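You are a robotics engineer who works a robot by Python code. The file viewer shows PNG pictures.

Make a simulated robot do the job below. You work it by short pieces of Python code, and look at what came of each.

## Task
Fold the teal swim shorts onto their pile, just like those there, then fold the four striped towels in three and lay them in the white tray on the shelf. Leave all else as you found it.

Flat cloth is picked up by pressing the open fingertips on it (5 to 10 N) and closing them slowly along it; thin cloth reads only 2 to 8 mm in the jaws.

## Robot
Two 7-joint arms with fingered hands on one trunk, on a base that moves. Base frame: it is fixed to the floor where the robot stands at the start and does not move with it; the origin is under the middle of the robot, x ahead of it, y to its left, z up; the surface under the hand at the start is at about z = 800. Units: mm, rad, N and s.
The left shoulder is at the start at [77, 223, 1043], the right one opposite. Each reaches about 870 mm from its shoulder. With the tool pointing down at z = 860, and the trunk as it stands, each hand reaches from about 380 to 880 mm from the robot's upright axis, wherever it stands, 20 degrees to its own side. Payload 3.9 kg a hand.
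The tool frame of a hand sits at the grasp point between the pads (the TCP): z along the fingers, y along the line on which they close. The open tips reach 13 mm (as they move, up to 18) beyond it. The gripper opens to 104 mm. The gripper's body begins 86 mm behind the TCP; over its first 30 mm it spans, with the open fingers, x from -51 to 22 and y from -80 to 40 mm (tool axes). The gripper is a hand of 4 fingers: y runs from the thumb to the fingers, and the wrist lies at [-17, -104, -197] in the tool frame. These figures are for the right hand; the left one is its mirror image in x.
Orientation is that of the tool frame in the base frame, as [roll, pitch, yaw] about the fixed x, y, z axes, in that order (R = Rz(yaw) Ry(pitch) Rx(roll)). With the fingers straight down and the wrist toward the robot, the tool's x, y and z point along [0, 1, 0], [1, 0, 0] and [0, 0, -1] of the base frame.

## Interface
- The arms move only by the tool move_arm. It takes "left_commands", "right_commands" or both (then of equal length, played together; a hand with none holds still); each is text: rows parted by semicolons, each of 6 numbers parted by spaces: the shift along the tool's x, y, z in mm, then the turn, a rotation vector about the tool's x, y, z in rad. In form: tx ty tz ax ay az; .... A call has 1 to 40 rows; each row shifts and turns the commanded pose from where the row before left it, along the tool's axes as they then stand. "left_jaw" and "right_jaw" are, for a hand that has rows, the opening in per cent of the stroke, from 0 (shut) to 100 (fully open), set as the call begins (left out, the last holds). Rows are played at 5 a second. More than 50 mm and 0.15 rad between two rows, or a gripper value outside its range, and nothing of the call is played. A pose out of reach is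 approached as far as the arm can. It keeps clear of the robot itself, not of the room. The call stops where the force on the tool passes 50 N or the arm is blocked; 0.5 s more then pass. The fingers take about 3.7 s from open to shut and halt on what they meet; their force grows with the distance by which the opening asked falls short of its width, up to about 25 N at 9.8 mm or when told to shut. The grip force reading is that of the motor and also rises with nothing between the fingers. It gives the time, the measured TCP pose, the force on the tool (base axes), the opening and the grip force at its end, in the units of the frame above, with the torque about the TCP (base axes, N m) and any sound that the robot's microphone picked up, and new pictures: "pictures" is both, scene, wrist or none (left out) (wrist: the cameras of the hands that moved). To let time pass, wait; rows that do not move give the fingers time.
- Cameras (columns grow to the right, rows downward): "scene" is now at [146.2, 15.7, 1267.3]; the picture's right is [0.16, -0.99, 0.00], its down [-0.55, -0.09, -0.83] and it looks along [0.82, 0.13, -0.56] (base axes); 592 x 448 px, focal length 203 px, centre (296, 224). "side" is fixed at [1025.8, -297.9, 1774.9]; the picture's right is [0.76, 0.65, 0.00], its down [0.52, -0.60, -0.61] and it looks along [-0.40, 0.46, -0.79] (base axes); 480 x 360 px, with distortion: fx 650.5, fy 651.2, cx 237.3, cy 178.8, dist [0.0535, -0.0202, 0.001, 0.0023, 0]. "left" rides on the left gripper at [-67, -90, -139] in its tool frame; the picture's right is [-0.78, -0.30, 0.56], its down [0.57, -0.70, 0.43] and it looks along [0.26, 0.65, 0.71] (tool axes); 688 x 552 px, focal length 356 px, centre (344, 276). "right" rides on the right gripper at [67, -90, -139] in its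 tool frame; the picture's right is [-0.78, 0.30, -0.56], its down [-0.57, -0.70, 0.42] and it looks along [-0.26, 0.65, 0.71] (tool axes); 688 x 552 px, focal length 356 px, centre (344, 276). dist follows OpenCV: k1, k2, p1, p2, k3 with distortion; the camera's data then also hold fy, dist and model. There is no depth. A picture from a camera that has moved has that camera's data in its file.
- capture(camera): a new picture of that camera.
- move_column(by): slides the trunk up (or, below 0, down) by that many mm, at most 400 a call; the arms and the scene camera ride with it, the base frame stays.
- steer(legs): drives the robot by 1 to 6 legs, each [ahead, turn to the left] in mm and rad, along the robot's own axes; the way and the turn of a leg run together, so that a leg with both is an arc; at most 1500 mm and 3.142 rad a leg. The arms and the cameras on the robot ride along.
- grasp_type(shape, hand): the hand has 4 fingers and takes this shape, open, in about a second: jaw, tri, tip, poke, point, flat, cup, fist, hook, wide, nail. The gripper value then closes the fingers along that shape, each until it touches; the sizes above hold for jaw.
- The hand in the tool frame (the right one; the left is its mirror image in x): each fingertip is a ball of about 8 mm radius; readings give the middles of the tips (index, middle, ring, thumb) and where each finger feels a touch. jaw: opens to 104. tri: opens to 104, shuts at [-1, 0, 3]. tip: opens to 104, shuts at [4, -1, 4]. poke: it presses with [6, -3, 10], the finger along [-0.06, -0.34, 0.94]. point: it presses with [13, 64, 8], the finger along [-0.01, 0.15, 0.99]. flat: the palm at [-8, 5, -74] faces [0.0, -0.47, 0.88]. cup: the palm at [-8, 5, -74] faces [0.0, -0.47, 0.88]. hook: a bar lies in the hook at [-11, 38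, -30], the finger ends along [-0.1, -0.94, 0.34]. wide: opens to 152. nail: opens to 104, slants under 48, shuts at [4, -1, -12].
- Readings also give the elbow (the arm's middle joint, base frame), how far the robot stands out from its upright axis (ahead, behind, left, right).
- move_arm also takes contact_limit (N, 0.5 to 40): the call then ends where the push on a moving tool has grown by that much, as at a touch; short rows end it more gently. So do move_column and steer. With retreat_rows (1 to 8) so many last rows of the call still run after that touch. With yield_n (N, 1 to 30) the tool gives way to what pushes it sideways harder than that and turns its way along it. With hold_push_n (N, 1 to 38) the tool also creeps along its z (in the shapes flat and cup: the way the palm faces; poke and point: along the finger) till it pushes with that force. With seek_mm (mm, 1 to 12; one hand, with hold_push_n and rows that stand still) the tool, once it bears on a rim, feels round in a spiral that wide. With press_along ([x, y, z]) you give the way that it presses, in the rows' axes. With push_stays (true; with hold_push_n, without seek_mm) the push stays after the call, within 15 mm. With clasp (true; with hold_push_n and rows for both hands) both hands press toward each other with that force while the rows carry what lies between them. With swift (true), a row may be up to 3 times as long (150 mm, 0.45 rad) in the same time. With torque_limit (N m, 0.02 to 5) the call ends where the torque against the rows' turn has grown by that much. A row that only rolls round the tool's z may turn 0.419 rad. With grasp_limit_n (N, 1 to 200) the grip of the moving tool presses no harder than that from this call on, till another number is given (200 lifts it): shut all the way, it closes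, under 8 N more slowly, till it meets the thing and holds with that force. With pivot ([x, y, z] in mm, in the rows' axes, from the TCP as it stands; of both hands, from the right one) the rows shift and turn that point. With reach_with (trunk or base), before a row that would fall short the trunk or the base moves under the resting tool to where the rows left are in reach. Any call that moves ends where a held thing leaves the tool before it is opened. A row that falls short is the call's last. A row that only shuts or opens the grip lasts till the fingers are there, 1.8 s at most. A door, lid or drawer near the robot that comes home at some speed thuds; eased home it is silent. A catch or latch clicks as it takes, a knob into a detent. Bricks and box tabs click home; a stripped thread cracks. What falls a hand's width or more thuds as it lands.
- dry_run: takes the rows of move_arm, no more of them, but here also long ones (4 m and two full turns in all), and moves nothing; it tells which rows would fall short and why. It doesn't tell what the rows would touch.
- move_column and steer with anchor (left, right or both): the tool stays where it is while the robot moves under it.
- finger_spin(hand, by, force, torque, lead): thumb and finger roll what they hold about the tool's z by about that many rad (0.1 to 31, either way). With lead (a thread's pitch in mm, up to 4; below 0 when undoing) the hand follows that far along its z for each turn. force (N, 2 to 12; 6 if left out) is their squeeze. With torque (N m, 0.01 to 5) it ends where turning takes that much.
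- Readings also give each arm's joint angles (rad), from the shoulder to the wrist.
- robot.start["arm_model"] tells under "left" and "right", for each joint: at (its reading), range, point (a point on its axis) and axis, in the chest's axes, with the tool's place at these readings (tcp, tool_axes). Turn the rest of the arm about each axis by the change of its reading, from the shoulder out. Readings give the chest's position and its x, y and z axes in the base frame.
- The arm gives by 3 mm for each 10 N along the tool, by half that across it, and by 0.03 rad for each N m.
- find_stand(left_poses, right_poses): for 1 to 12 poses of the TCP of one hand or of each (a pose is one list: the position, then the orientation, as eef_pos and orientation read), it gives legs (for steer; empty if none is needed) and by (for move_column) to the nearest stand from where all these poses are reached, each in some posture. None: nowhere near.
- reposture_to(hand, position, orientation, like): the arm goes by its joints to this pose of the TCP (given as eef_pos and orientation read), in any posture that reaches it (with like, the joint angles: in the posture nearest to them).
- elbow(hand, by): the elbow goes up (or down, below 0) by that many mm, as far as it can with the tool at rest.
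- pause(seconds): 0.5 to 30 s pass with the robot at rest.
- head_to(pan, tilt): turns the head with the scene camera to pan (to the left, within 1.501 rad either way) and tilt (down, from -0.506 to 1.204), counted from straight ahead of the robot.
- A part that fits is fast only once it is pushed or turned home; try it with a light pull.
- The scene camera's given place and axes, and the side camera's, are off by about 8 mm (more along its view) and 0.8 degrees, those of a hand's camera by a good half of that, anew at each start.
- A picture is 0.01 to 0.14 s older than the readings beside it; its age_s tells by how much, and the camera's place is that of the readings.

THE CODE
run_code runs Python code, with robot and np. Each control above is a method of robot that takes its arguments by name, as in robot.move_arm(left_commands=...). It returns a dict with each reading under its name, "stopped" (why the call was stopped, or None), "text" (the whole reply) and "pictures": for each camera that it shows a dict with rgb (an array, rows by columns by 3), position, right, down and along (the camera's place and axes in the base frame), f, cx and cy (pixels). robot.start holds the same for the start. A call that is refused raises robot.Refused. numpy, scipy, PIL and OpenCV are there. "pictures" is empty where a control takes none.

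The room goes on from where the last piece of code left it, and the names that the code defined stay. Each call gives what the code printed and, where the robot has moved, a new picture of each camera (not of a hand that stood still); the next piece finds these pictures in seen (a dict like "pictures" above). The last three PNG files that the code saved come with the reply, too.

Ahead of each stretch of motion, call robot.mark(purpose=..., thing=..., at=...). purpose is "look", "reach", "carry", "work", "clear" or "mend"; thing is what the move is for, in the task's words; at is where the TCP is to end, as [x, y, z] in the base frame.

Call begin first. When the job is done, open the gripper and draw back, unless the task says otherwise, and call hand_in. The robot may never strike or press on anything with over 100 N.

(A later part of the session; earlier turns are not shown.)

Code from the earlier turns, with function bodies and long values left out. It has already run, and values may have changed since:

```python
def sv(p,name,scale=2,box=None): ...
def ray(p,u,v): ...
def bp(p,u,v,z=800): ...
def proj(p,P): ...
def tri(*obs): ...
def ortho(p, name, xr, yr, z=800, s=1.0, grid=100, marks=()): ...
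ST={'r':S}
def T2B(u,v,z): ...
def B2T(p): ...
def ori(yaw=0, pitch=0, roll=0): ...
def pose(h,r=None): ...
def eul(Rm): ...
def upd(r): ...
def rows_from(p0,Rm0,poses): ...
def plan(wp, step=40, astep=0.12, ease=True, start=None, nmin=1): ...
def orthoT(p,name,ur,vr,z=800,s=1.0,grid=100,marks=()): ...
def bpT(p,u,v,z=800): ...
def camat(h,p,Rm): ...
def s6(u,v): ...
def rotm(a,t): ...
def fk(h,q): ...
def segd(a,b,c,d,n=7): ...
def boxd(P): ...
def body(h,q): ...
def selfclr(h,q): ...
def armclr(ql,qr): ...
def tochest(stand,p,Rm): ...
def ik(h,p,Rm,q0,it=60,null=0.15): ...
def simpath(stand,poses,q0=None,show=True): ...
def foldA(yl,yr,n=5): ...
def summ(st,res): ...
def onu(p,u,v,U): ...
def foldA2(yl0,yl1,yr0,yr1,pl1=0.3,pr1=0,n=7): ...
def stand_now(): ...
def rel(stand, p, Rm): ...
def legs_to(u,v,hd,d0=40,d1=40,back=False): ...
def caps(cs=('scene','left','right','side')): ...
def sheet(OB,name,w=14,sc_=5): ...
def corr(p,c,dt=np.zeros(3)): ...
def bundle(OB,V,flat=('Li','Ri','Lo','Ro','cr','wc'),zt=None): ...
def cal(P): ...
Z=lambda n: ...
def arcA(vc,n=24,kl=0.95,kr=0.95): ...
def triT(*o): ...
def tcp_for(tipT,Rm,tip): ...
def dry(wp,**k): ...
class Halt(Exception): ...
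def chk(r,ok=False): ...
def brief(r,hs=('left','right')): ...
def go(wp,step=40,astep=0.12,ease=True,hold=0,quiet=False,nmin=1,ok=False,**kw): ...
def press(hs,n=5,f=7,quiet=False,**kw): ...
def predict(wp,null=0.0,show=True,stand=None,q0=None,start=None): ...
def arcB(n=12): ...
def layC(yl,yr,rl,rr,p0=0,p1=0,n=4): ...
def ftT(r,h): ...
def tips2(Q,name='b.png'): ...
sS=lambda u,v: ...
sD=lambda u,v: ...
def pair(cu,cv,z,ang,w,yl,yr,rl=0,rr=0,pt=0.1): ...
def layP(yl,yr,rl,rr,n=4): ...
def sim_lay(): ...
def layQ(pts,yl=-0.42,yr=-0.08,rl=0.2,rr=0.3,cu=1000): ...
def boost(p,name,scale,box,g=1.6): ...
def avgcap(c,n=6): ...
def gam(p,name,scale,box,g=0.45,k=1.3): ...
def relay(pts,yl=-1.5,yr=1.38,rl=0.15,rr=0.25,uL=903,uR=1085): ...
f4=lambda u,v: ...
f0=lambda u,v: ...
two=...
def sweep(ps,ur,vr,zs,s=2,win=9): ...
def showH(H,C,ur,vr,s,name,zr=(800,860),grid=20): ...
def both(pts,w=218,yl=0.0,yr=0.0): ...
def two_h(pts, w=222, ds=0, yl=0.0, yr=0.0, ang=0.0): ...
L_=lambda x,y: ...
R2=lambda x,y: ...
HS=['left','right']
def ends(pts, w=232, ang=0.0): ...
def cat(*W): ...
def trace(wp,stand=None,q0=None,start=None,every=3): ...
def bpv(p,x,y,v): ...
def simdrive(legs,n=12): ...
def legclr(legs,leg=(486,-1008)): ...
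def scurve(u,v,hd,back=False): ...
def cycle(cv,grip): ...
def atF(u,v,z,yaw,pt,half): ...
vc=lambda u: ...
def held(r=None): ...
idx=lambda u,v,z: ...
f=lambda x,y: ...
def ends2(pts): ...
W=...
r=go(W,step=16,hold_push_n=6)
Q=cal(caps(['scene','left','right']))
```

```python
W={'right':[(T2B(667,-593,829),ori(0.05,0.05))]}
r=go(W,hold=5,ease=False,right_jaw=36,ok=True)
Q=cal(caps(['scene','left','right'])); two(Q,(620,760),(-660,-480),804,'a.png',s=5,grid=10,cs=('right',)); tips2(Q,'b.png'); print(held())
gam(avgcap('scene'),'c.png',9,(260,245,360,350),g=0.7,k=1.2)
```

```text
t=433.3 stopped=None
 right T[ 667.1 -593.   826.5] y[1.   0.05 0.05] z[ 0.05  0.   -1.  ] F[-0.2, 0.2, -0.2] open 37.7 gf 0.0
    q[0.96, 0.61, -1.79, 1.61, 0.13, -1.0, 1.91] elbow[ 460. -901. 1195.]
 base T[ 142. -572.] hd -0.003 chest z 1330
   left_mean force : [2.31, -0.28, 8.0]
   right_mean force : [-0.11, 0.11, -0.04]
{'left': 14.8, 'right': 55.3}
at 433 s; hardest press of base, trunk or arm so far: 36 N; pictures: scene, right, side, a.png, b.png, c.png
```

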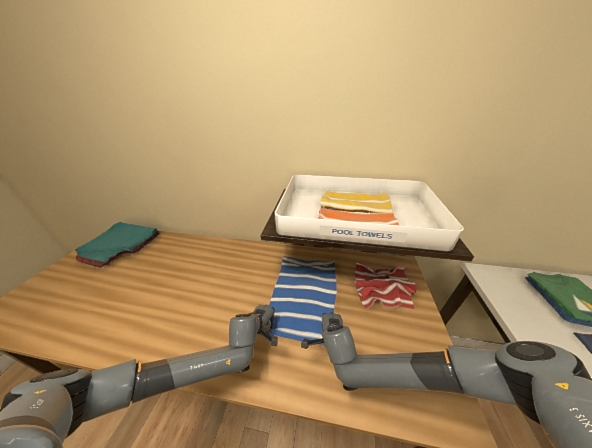

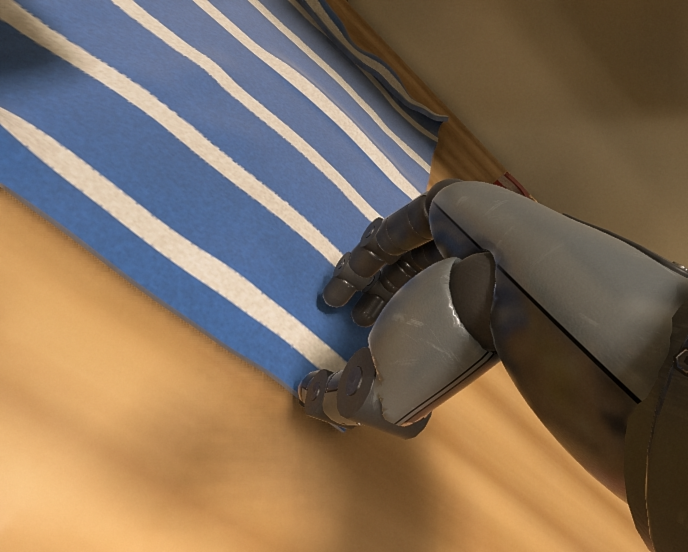

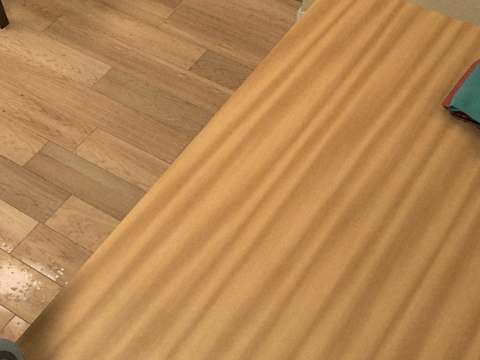

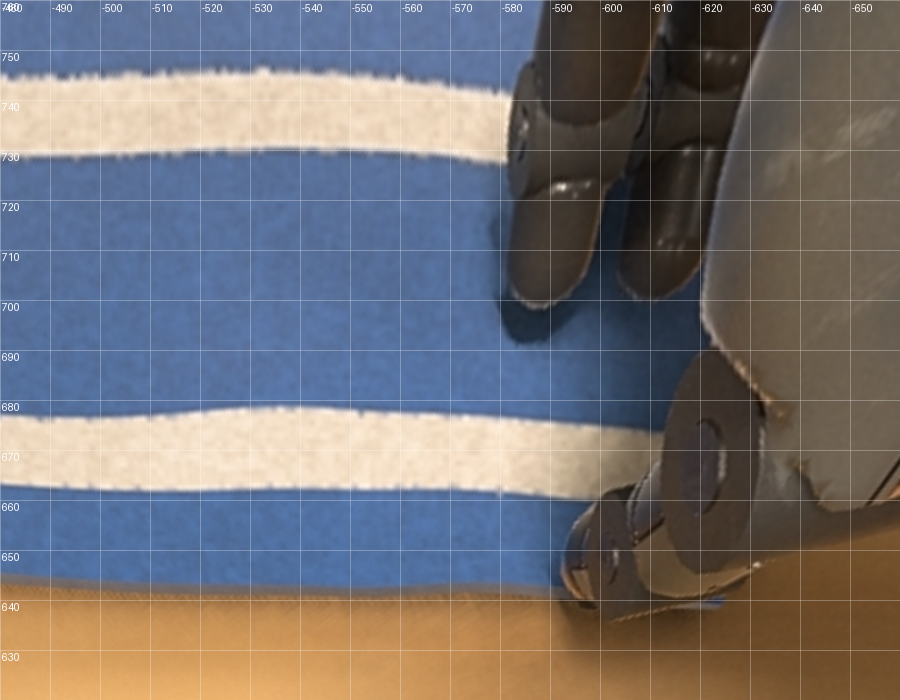

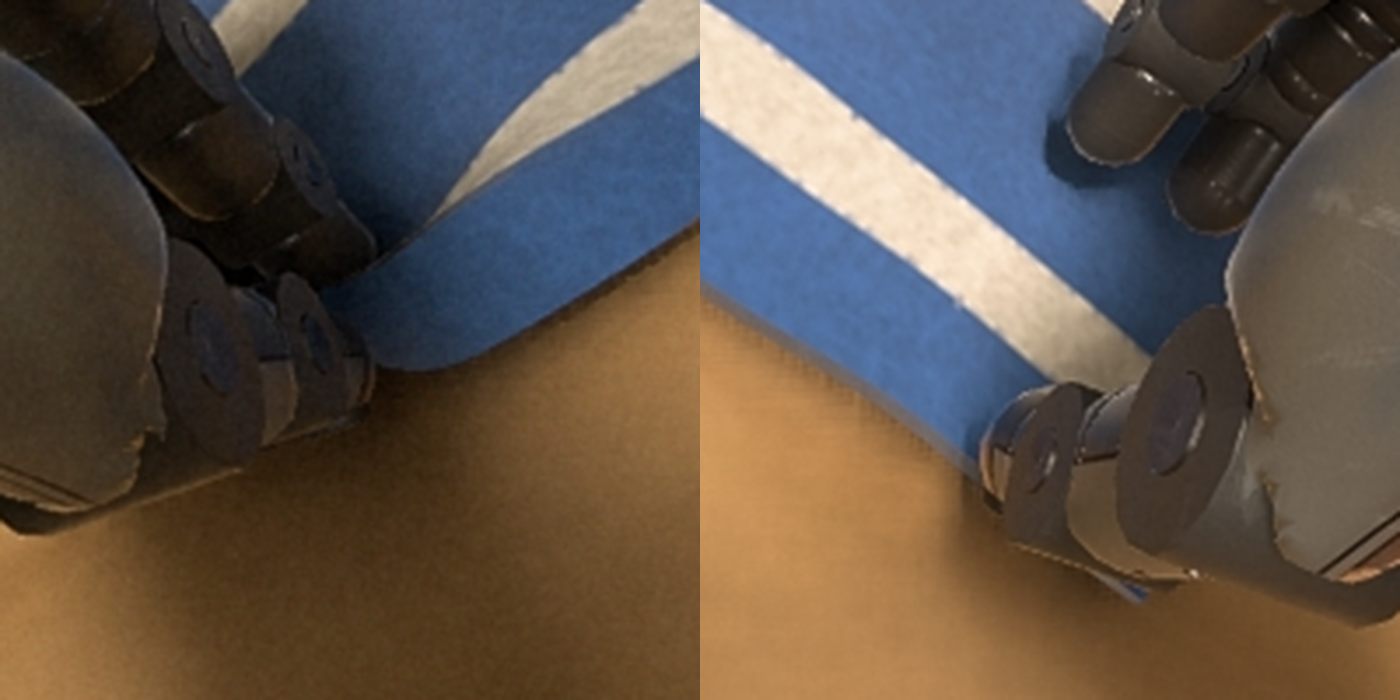

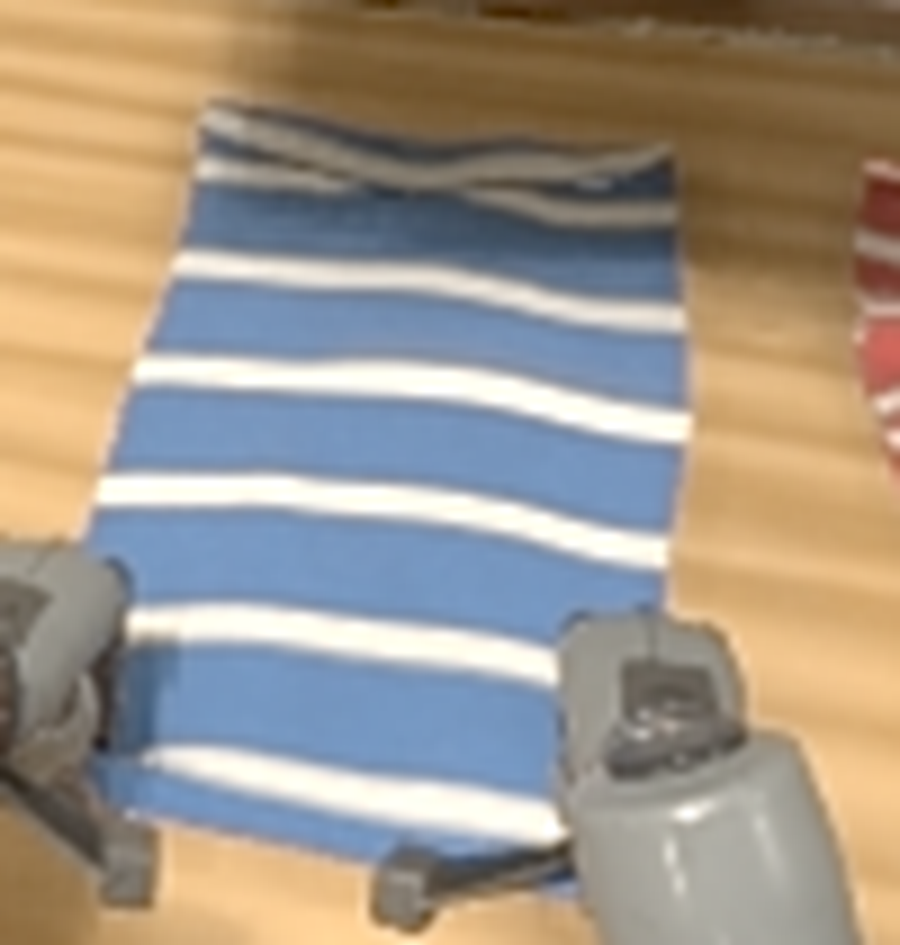

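```python
r=go({'right':[(T2B(658,-595,823),ori(0.03,0.05))]},quiet=True)
r=press(['right'],5,7,quiet=True)
r=press(['right'],8,7,right_jaw=0); print(held())
Q=cal(caps(['left','right'])); tips2(Q,'b.png')
```

```text
t=438.5 stopped=None
 right T[ 660.1 -593.9  817.8] y[1.   0.03 0.06] z[ 0.06 -0.   -1.  ] F[1.4, 0.0, 7.3] open 0.0 gf 24.8
    q[0.93, 0.59, -1.79, 1.6, 0.1, -1.04, 1.93] elbow[ 455. -898. 1186.]
 base T[ 142. -572.] hd -0.003 chest z 1330
   left_mean force : [2.23, -0.13, 7.72]
   right_mean force : [1.27, 0.37, 7.74]
{'left': 14.8, 'right': 18.4}
at 439 s; hardest press of base, trunk or arm so far: 36 N; pictures: scene, right, side, b.png
```

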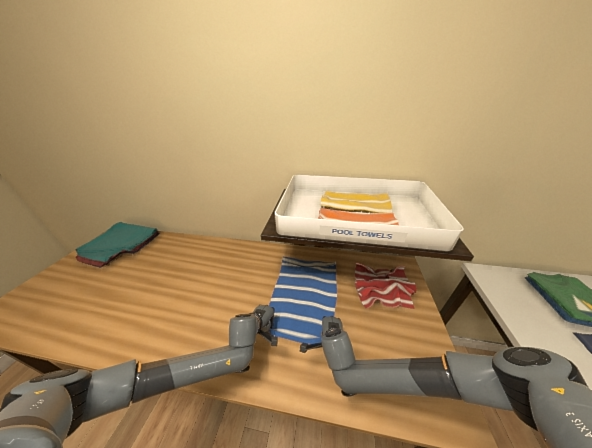

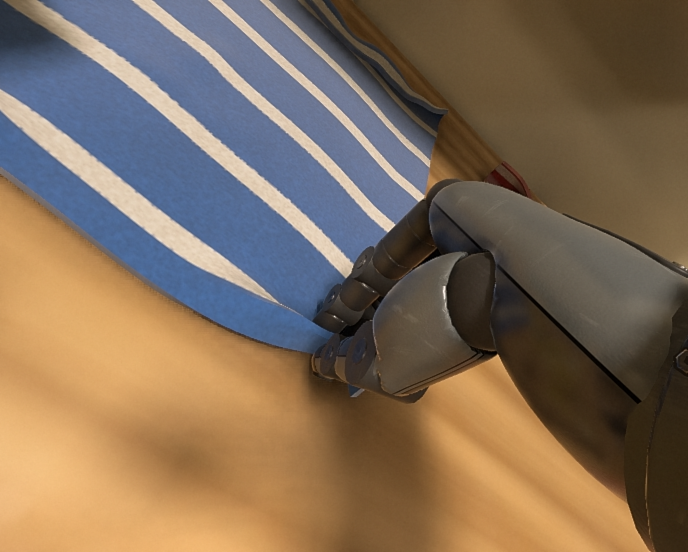

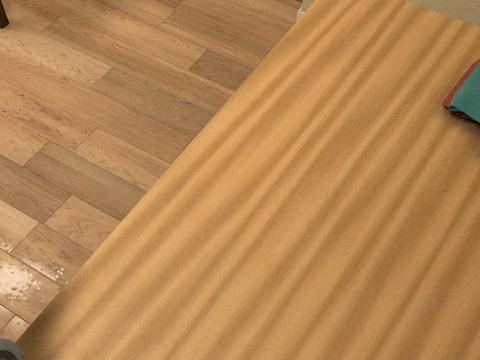

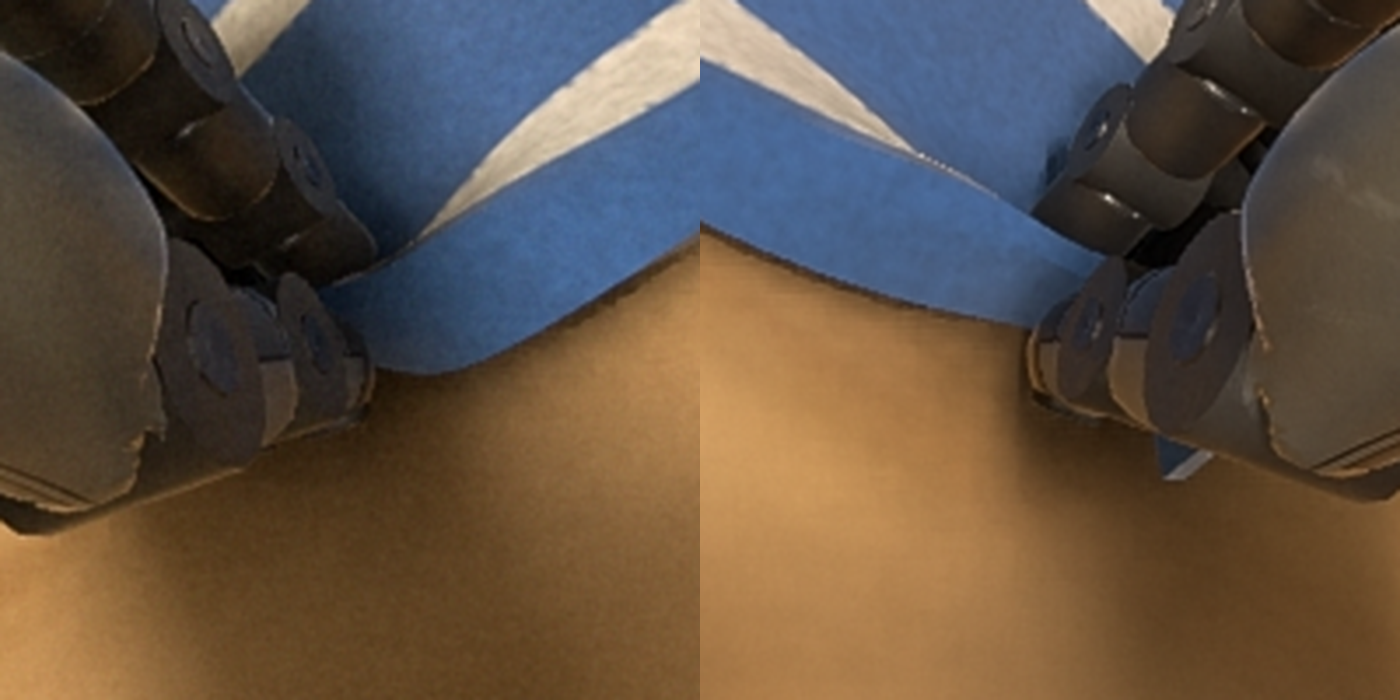

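```python
robot.mark(purpose='work',thing='blue striped towel',at=T2B(778,-440,1257).round().tolist())
W=two_h([(664,-487,850,0.06,0),(680,-497,950,0.08,0),(715,-522,1100,0.11,0),(745,-540,1205,0.14,0),(778,-548,1260,0.15,0)],w=214,yl=-0.04,yr=0.04)
predict(W); assert dry(W)
r=go(W,step=36); print(held())
A=avgcap('scene'); gam(A,'a.png',5,(220,150,400,340),g=0.7,k=1.1)
```

```text
{'err': 0.0, 'elbz': 1155.27, 'self': 130.48, 'arms': 51.72, 'lim': 0.55, 'q4': 2.21, 'shelf': 29.77, 'wall': 362.0} {'left': ([1.09, 1.01, -0.78, 2.0, 0.84, -1.46, 1.05], [447.0, -161.0, 1307.0]), 'right': ([1.56, 1.11, -1.33, 1.99, 1.01, -1.23, 1.32], [452.0, -969.0, 1411.0])}
13 rows: every row is in reach
t=442.4 stopped=None
 left T[ 778.2 -443.1 1252.6] y[ 0.99 -0.04  0.15] z[ 0.15  0.   -0.99] F[0.4, 0.6, -0.3] open 0.0 gf 24.9
    q[1.07, 0.99, -0.78, 2.0, 0.82, -1.47, 1.04] elbow[ 448. -165. 1300.]
 right T[ 780.2 -656.6 1255.1] y[0.99 0.03 0.14] z[ 0.14  0.01 -0.99] F[-0.1, 0.1, -0.2] open 0.0 gf 25.2
    q[1.54, 1.11, -1.31, 1.98, 1.01, -1.24, 1.31] elbow[ 454. -971. 1406.]
 base T[ 142. -572.] hd -0.003 chest z 1330
{'left': 14.8, 'right': 18.6}
at 443 s; hardest press of base, trunk or arm so far: 36 N; pictures: scene, right, left, side, a.png
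```

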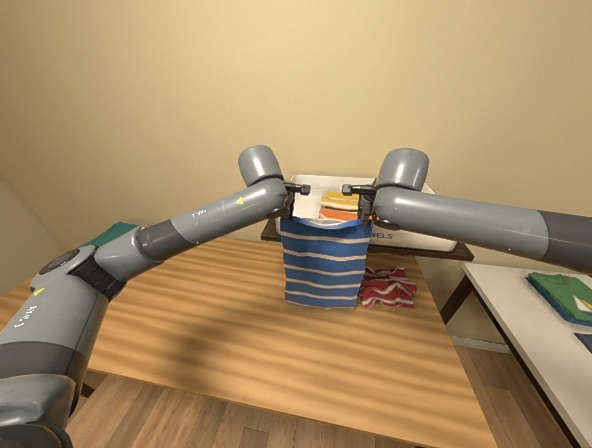

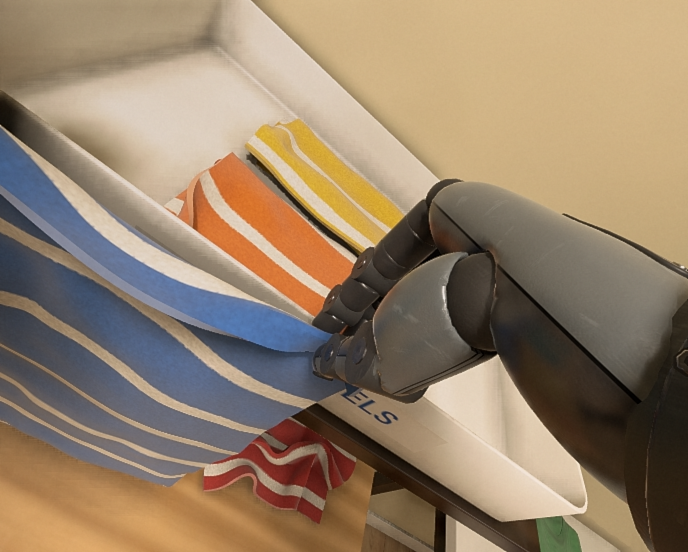

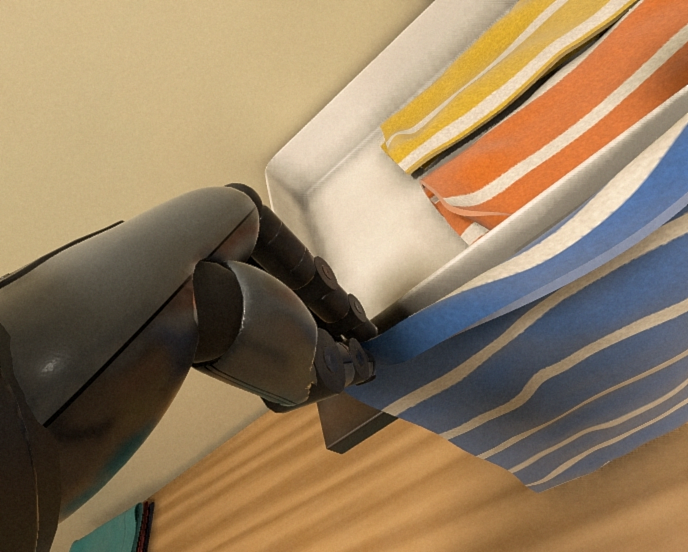

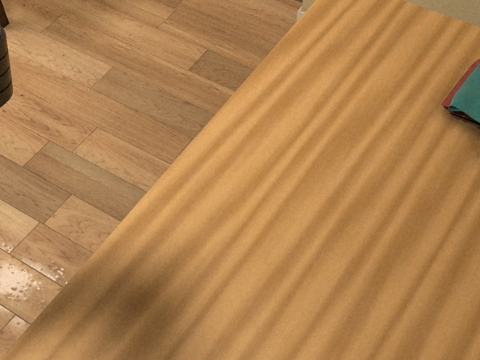

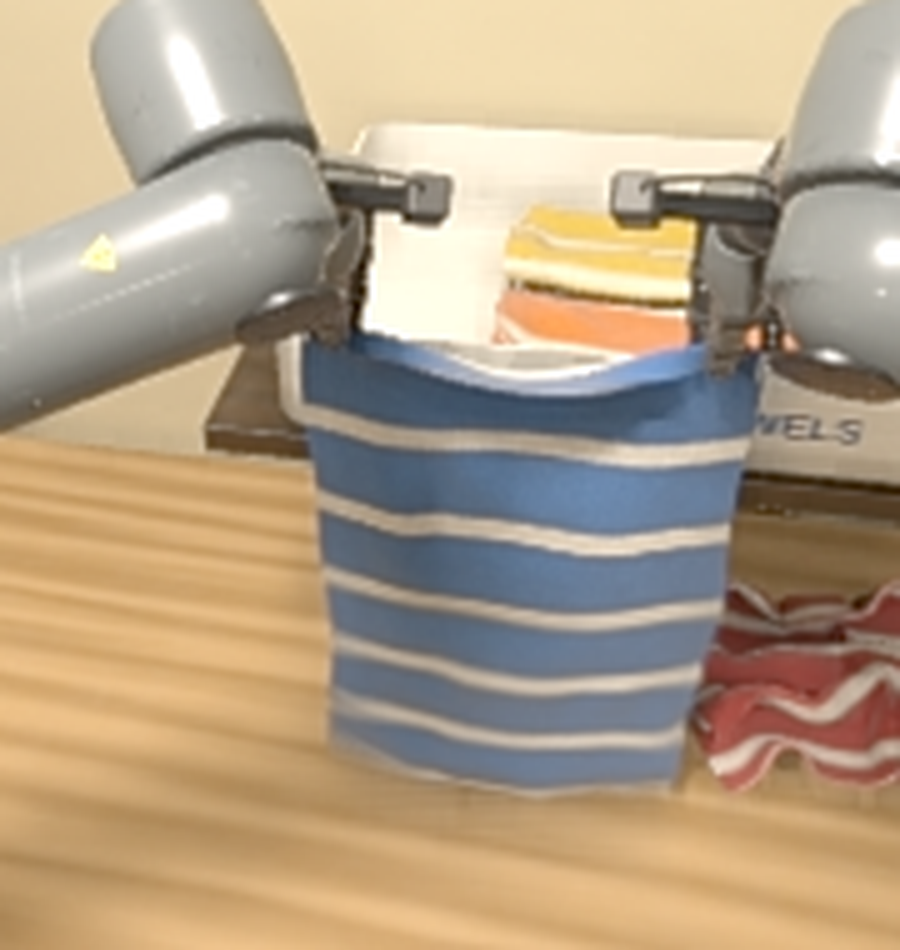

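```python
Q=cal(caps(['left','right']))
gam(Q['left'],'a.png',4,(370,330,688,520),g=0.55,k=1.5); gam(Q['right'],'b.png',4,(0,330,330,520),g=0.55,k=1.5)
print(triT((A,220+331/5,150+742/5),(Q['left'],536,492)))
print(triT((A,220+672/5,150+792/5),(Q['right'],170,486)))
print(triT((A,220+333/5,150+700/5),(Q['left'],528,483)))
print(triT((A,220+683/5,150+735/5),(Q['right'],184,476)))
```

```text
[ 774. -424.  851.] [array([-0.5, -0.1]), array([ 1.4, -0.8])]
[ 774.35472652 -424.4072256   850.60318491]
[ 793. -699.  823.] [array([0., 0.]), array([-0., -0.])]
[ 792.62261684 -699.0345427   822.8451781 ]
[ 773. -430.  906.] [array([-0.2, -0. ]), array([ 0.6, -0.3])]
[ 773.08218921 -429.56379603  905.90091217]
[ 790. -695.  898.] [array([-0.3, -0. ]), array([0.8, 0.4])]
[ 790.2746779  -694.71051371  898.35168114]
at 445 s; hardest press of base, trunk or arm so far: 36 N; pictures: a.png, b.png
```

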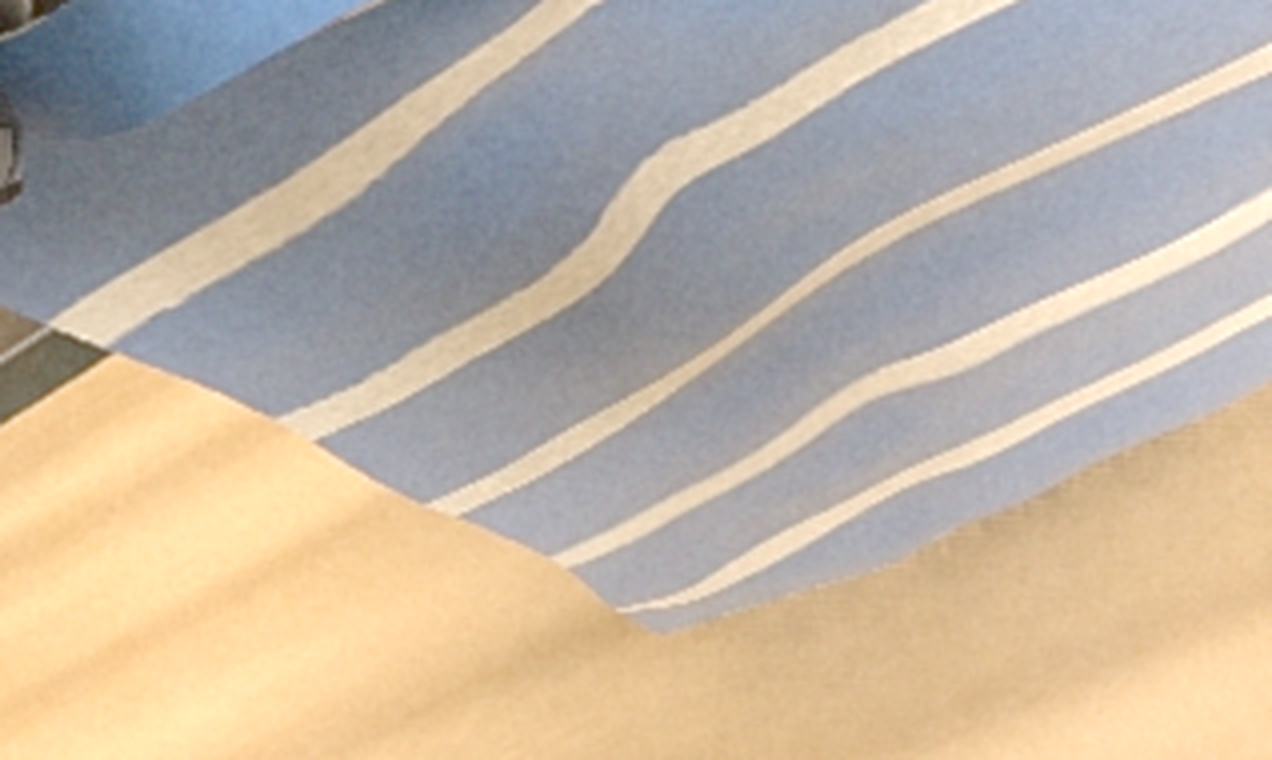

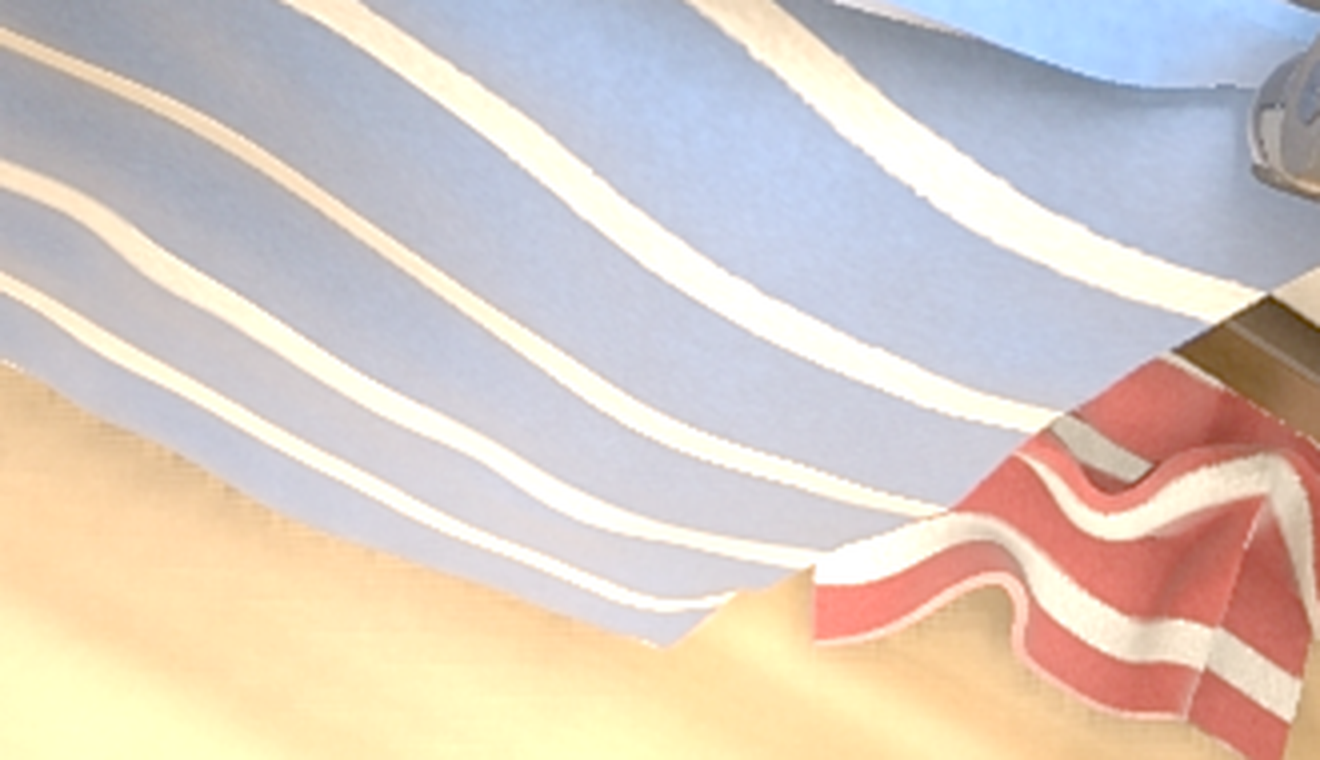

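```python
robot.mark(purpose='work',thing='blue striped towel',at=T2B(556,-451,983).round().tolist())
W=two_h([(776,-553,1225,0.12,0),(737,-557,1166,0.04,0),(640,-559,1068,-0.06,0),(556,-559,983,-0.17,0)],w=214,yl=-0.03,yr=0.03)
predict(W); assert dry(W)
r=go(W,step=34); print(held())
A=avgcap('scene'); orthoT(A,'a.png',(560,900),(-760,-360),z=804,s=2.5,grid=20)
Q=cal(caps(['left','right'])); two(Q,(600,900),(-740,-380),804,'b.png',s=2,grid=20)
```

```text
{'err': 0.0, 'elbz': 1204.81, 'self': 143.03, 'arms': 47.97, 'lim': 0.55, 'q4': 2.42, 'shelf': 21.93, 'wall': 361.96} {'left': ([0.49, 1.09, -1.1, 2.42, 0.4, -1.41, 1.38], [339.0, -116.0, 1205.0]), 'right': ([1.07, 1.14, -1.66, 2.41, 0.5, -1.26, 1.73], [416.0, -1012.0, 1298.0])}
10 rows: every row is in reach
t=448.5 stopped=None
 left T[ 555.9 -452.4  984.5] y[ 0.99 -0.03 -0.17] z[-0.17  0.   -0.99] F[0.6, 0.3, -0.4] open 0.0 gf 25.3
    q[0.49, 1.09, -1.11, 2.42, 0.4, -1.41, 1.38] elbow[ 338. -117. 1207.]
 right T[ 555.8 -667.3  983.3] y[ 0.98  0.03 -0.17] z[-0.17 -0.01 -0.99] F[-0.2, 0.3, -0.1] open 0.0 gf 25.7
    q[1.09, 1.15, -1.67, 2.42, 0.5, -1.25, 1.74] elbow[  419. -1013.  1302.]
 base T[ 142. -572.] hd -0.003 chest z 1331
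{'left': 14.5, 'right': 17.5}
at 449 s; hardest press of base, trunk or arm so far: 36 N; pictures: scene, right, left, side, a.png, b.png
```

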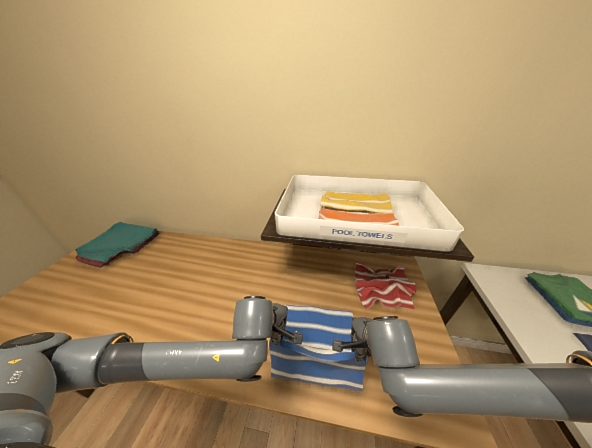

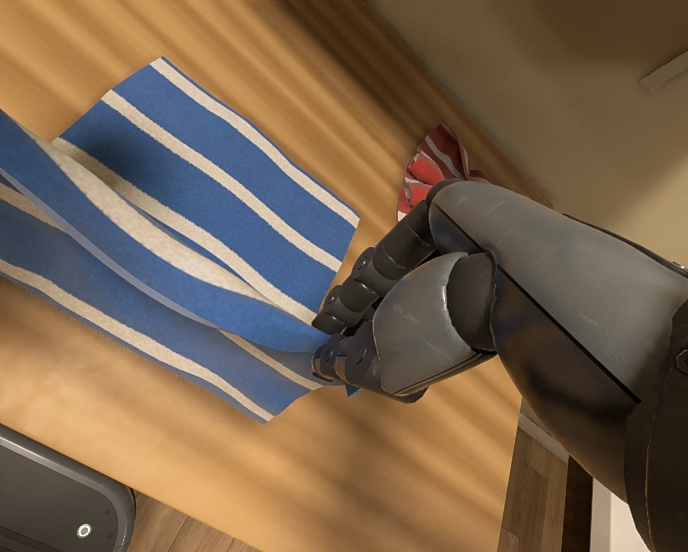

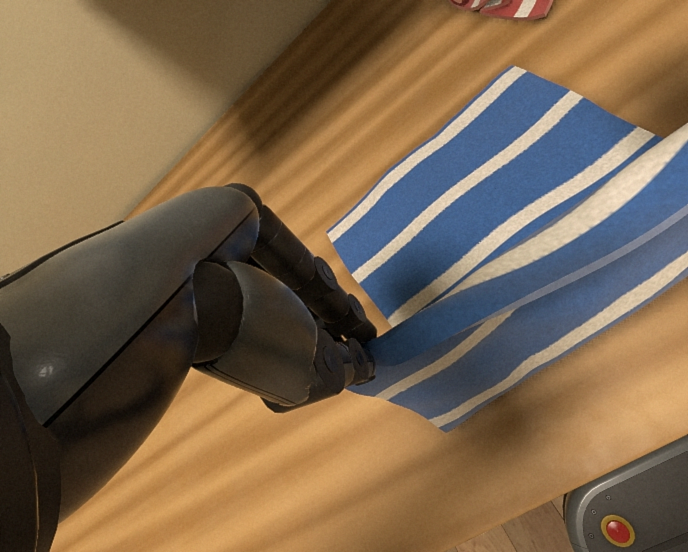

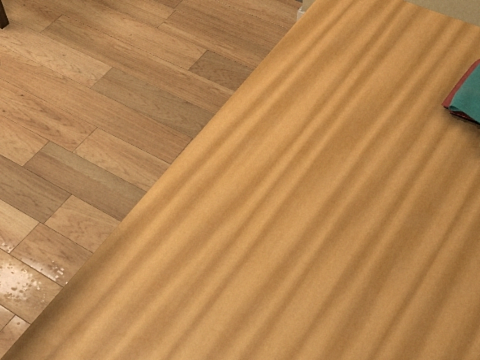

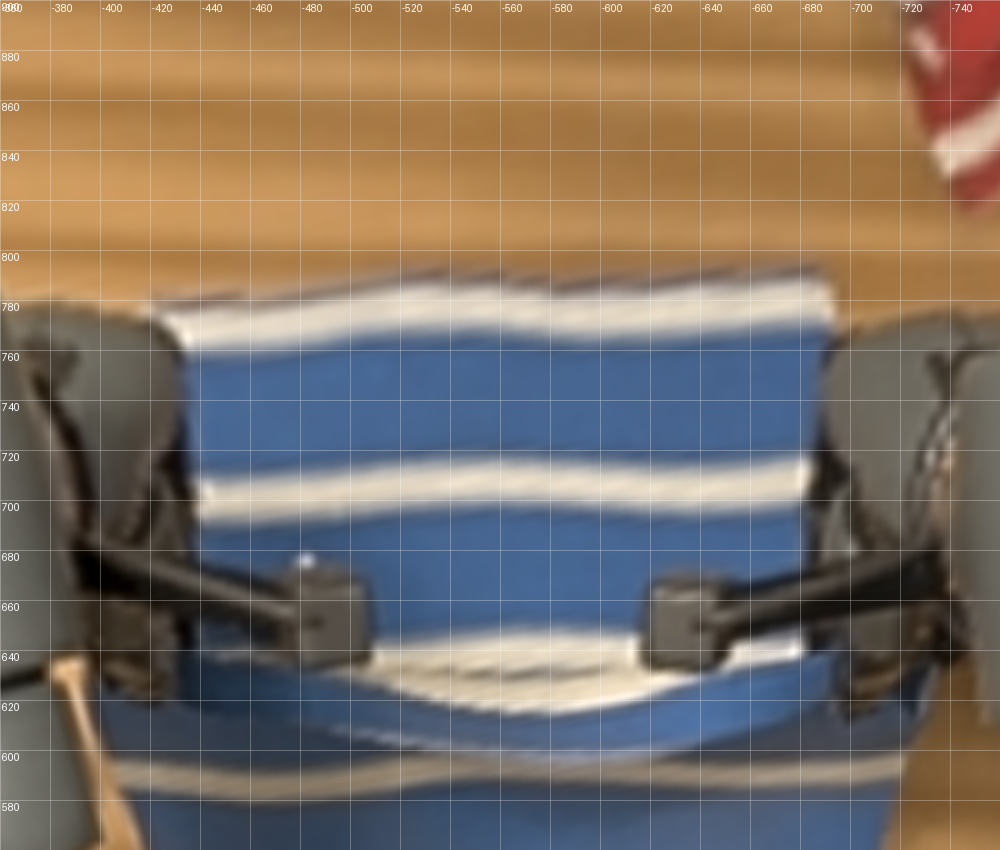

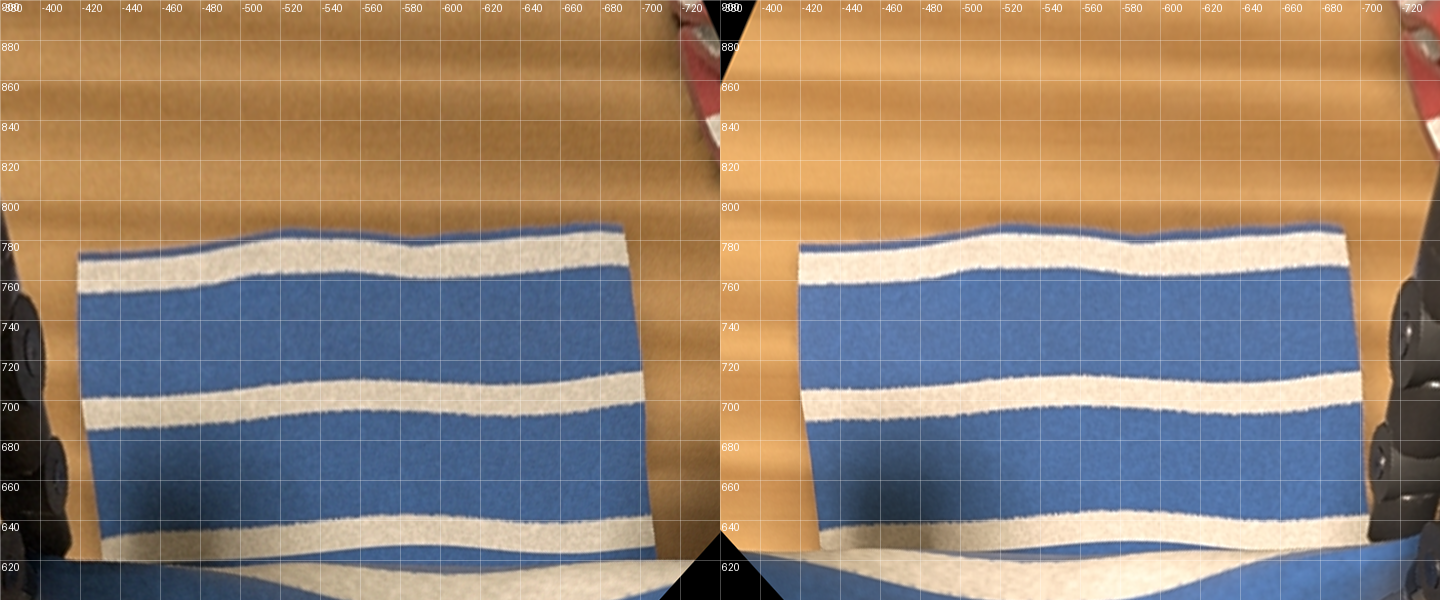

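```python
r=chk(robot.steer(legs=[[-50,0]])); brief(r); print(held())
Q=cal(caps(['left','right','scene'])); two(Q,(560,860),(-740,-380),804,'b.png',s=2,grid=20)
print(triT((Q['scene'],272,385),(Q['left'],445,430)) if False else '')
```

```text
t=450.5 stopped=None
 left T[ 505.3 -452.3  984.8] y[ 0.99 -0.03 -0.17] z[-0.17  0.   -0.99] F[1.0, 0.3, -0.1] open 0.0 gf 24.7
    q[0.49, 1.09, -1.11, 2.42, 0.4, -1.41, 1.38] elbow[ 288. -117. 1207.]
 right T[ 505.3 -666.8  983.7] y[ 0.99  0.03 -0.17] z[-0.17 -0.01 -0.99] F[0.1, 0.7, -0.1] open 0.0 gf 25.4
    q[1.08, 1.15, -1.67, 2.42, 0.5, -1.25, 1.74] elbow[  368. -1012.  1302.]
 base T[  95. -574.] hd 0.003 chest z 1331
{'left': 14.5, 'right': 17.5}
at 451 s; hardest press of base, trunk or arm so far: 36 N; pictures: scene, right, left, side, b.png
```

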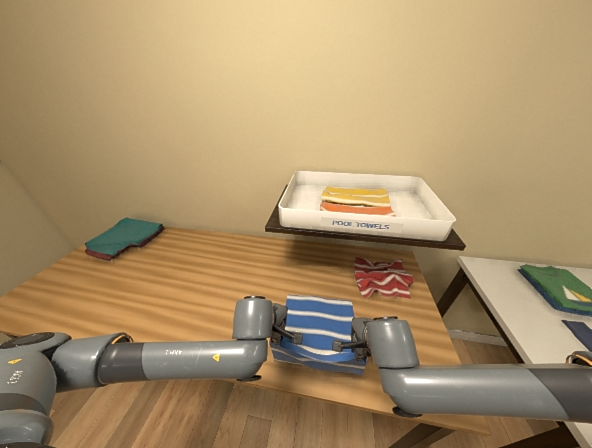

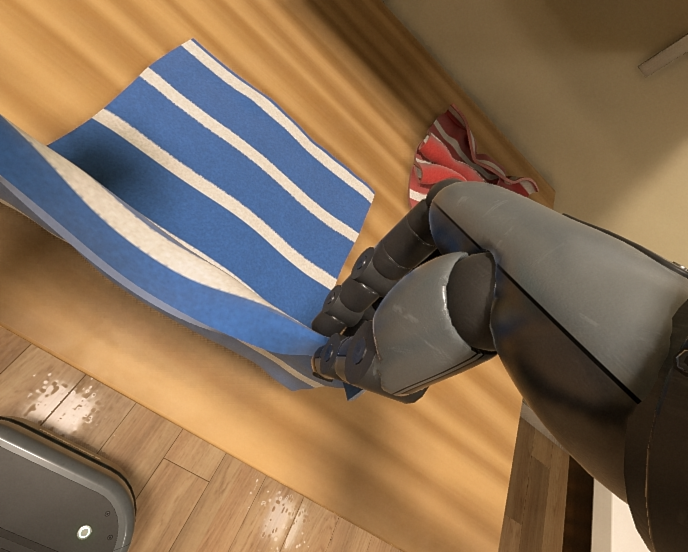

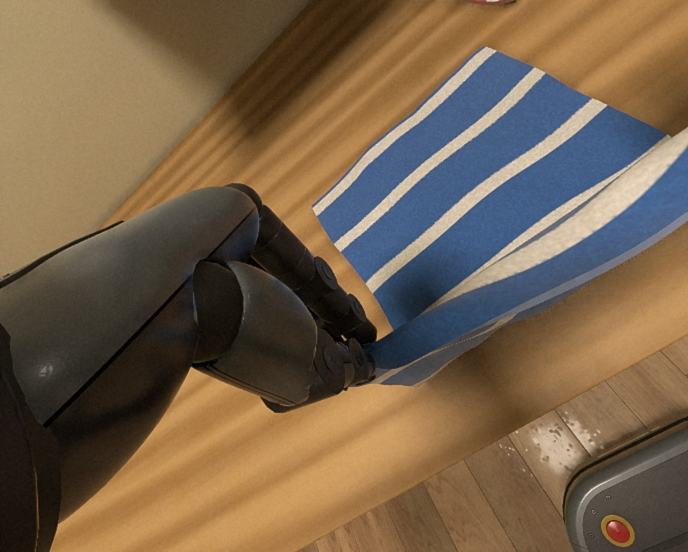

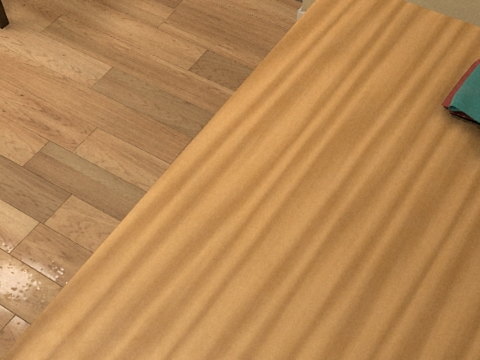

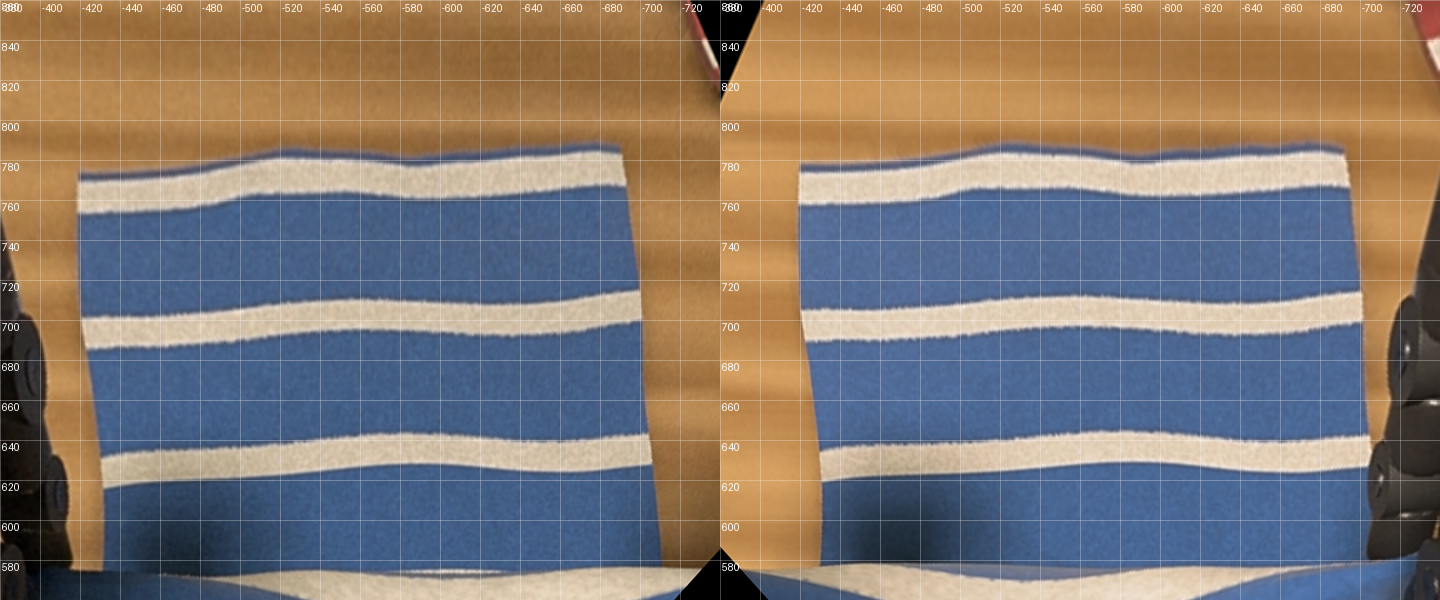

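```python
robot.mark(purpose='work',thing='blue striped towel',at=T2B(589,-460,833).round().tolist())
W=two_h([(503,-566,955,-.25,0),(505,-570,925,-.3,0),(539,-570,902,-.4,0),(572,-568,870,-.5,0),(593,-567,846,-.55,0),(594,-567,833,-.55,0)],w=215,ang=0.035,yl=-0.02,yr=0.02)
predict(W); assert dry(W)
r=go(W,step=24); print(held())
Q=cal(caps(['left','right','scene'])); two(Q,(440,820),(-740,-400),808,'b.png',s=2,grid=20)
orthoT(Q['scene'],'a.png',(420,820),(-760,-380),z=810,s=2.5,grid=20)
```

```text
{'err': 0.0, 'elbz': 1159.49, 'self': 136.98, 'arms': 45.19, 'lim': 0.58, 'q4': 2.38, 'shelf': 139.63, 'wall': 509.8} {'left': ([0.68, 0.68, -1.18, 1.59, 0.83, -1.25, 1.06], [361.0, -211.0, 1159.0]), 'right': ([1.09, 0.73, -1.69, 1.58, 1.12, -0.96, 1.2], [426.0, -922.0, 1244.0])}
6 rows: every row is in reach
t=453.6 stopped=None
 left T[ 590.3 -460.4  833.1] y[ 0.85  0.01 -0.52] z[-0.52 -0.   -0.85] F[1.1, 0.0, -0.2] open 0.0 gf 25.0
    q[0.68, 0.68, -1.17, 1.58, 0.83, -1.25, 1.05] elbow[ 359. -213. 1158.]
 right T[ 597.6 -674.8  832.9] y[ 0.85  0.05 -0.52] z[-0.52 -0.03 -0.85] F[-0.2, 0.1, 0.2] open 0.0 gf 25.3
    q[1.07, 0.73, -1.66, 1.57, 1.12, -0.97, 1.18] elbow[ 421. -922. 1240.]
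 base T[  95. -574.] hd 0.003 chest z 1330
{'left': 14.5, 'right': 17.5}
at 454 s; hardest press of base, trunk or arm so far: 36 N; pictures: scene, right, left, side, b.png, a.png
```

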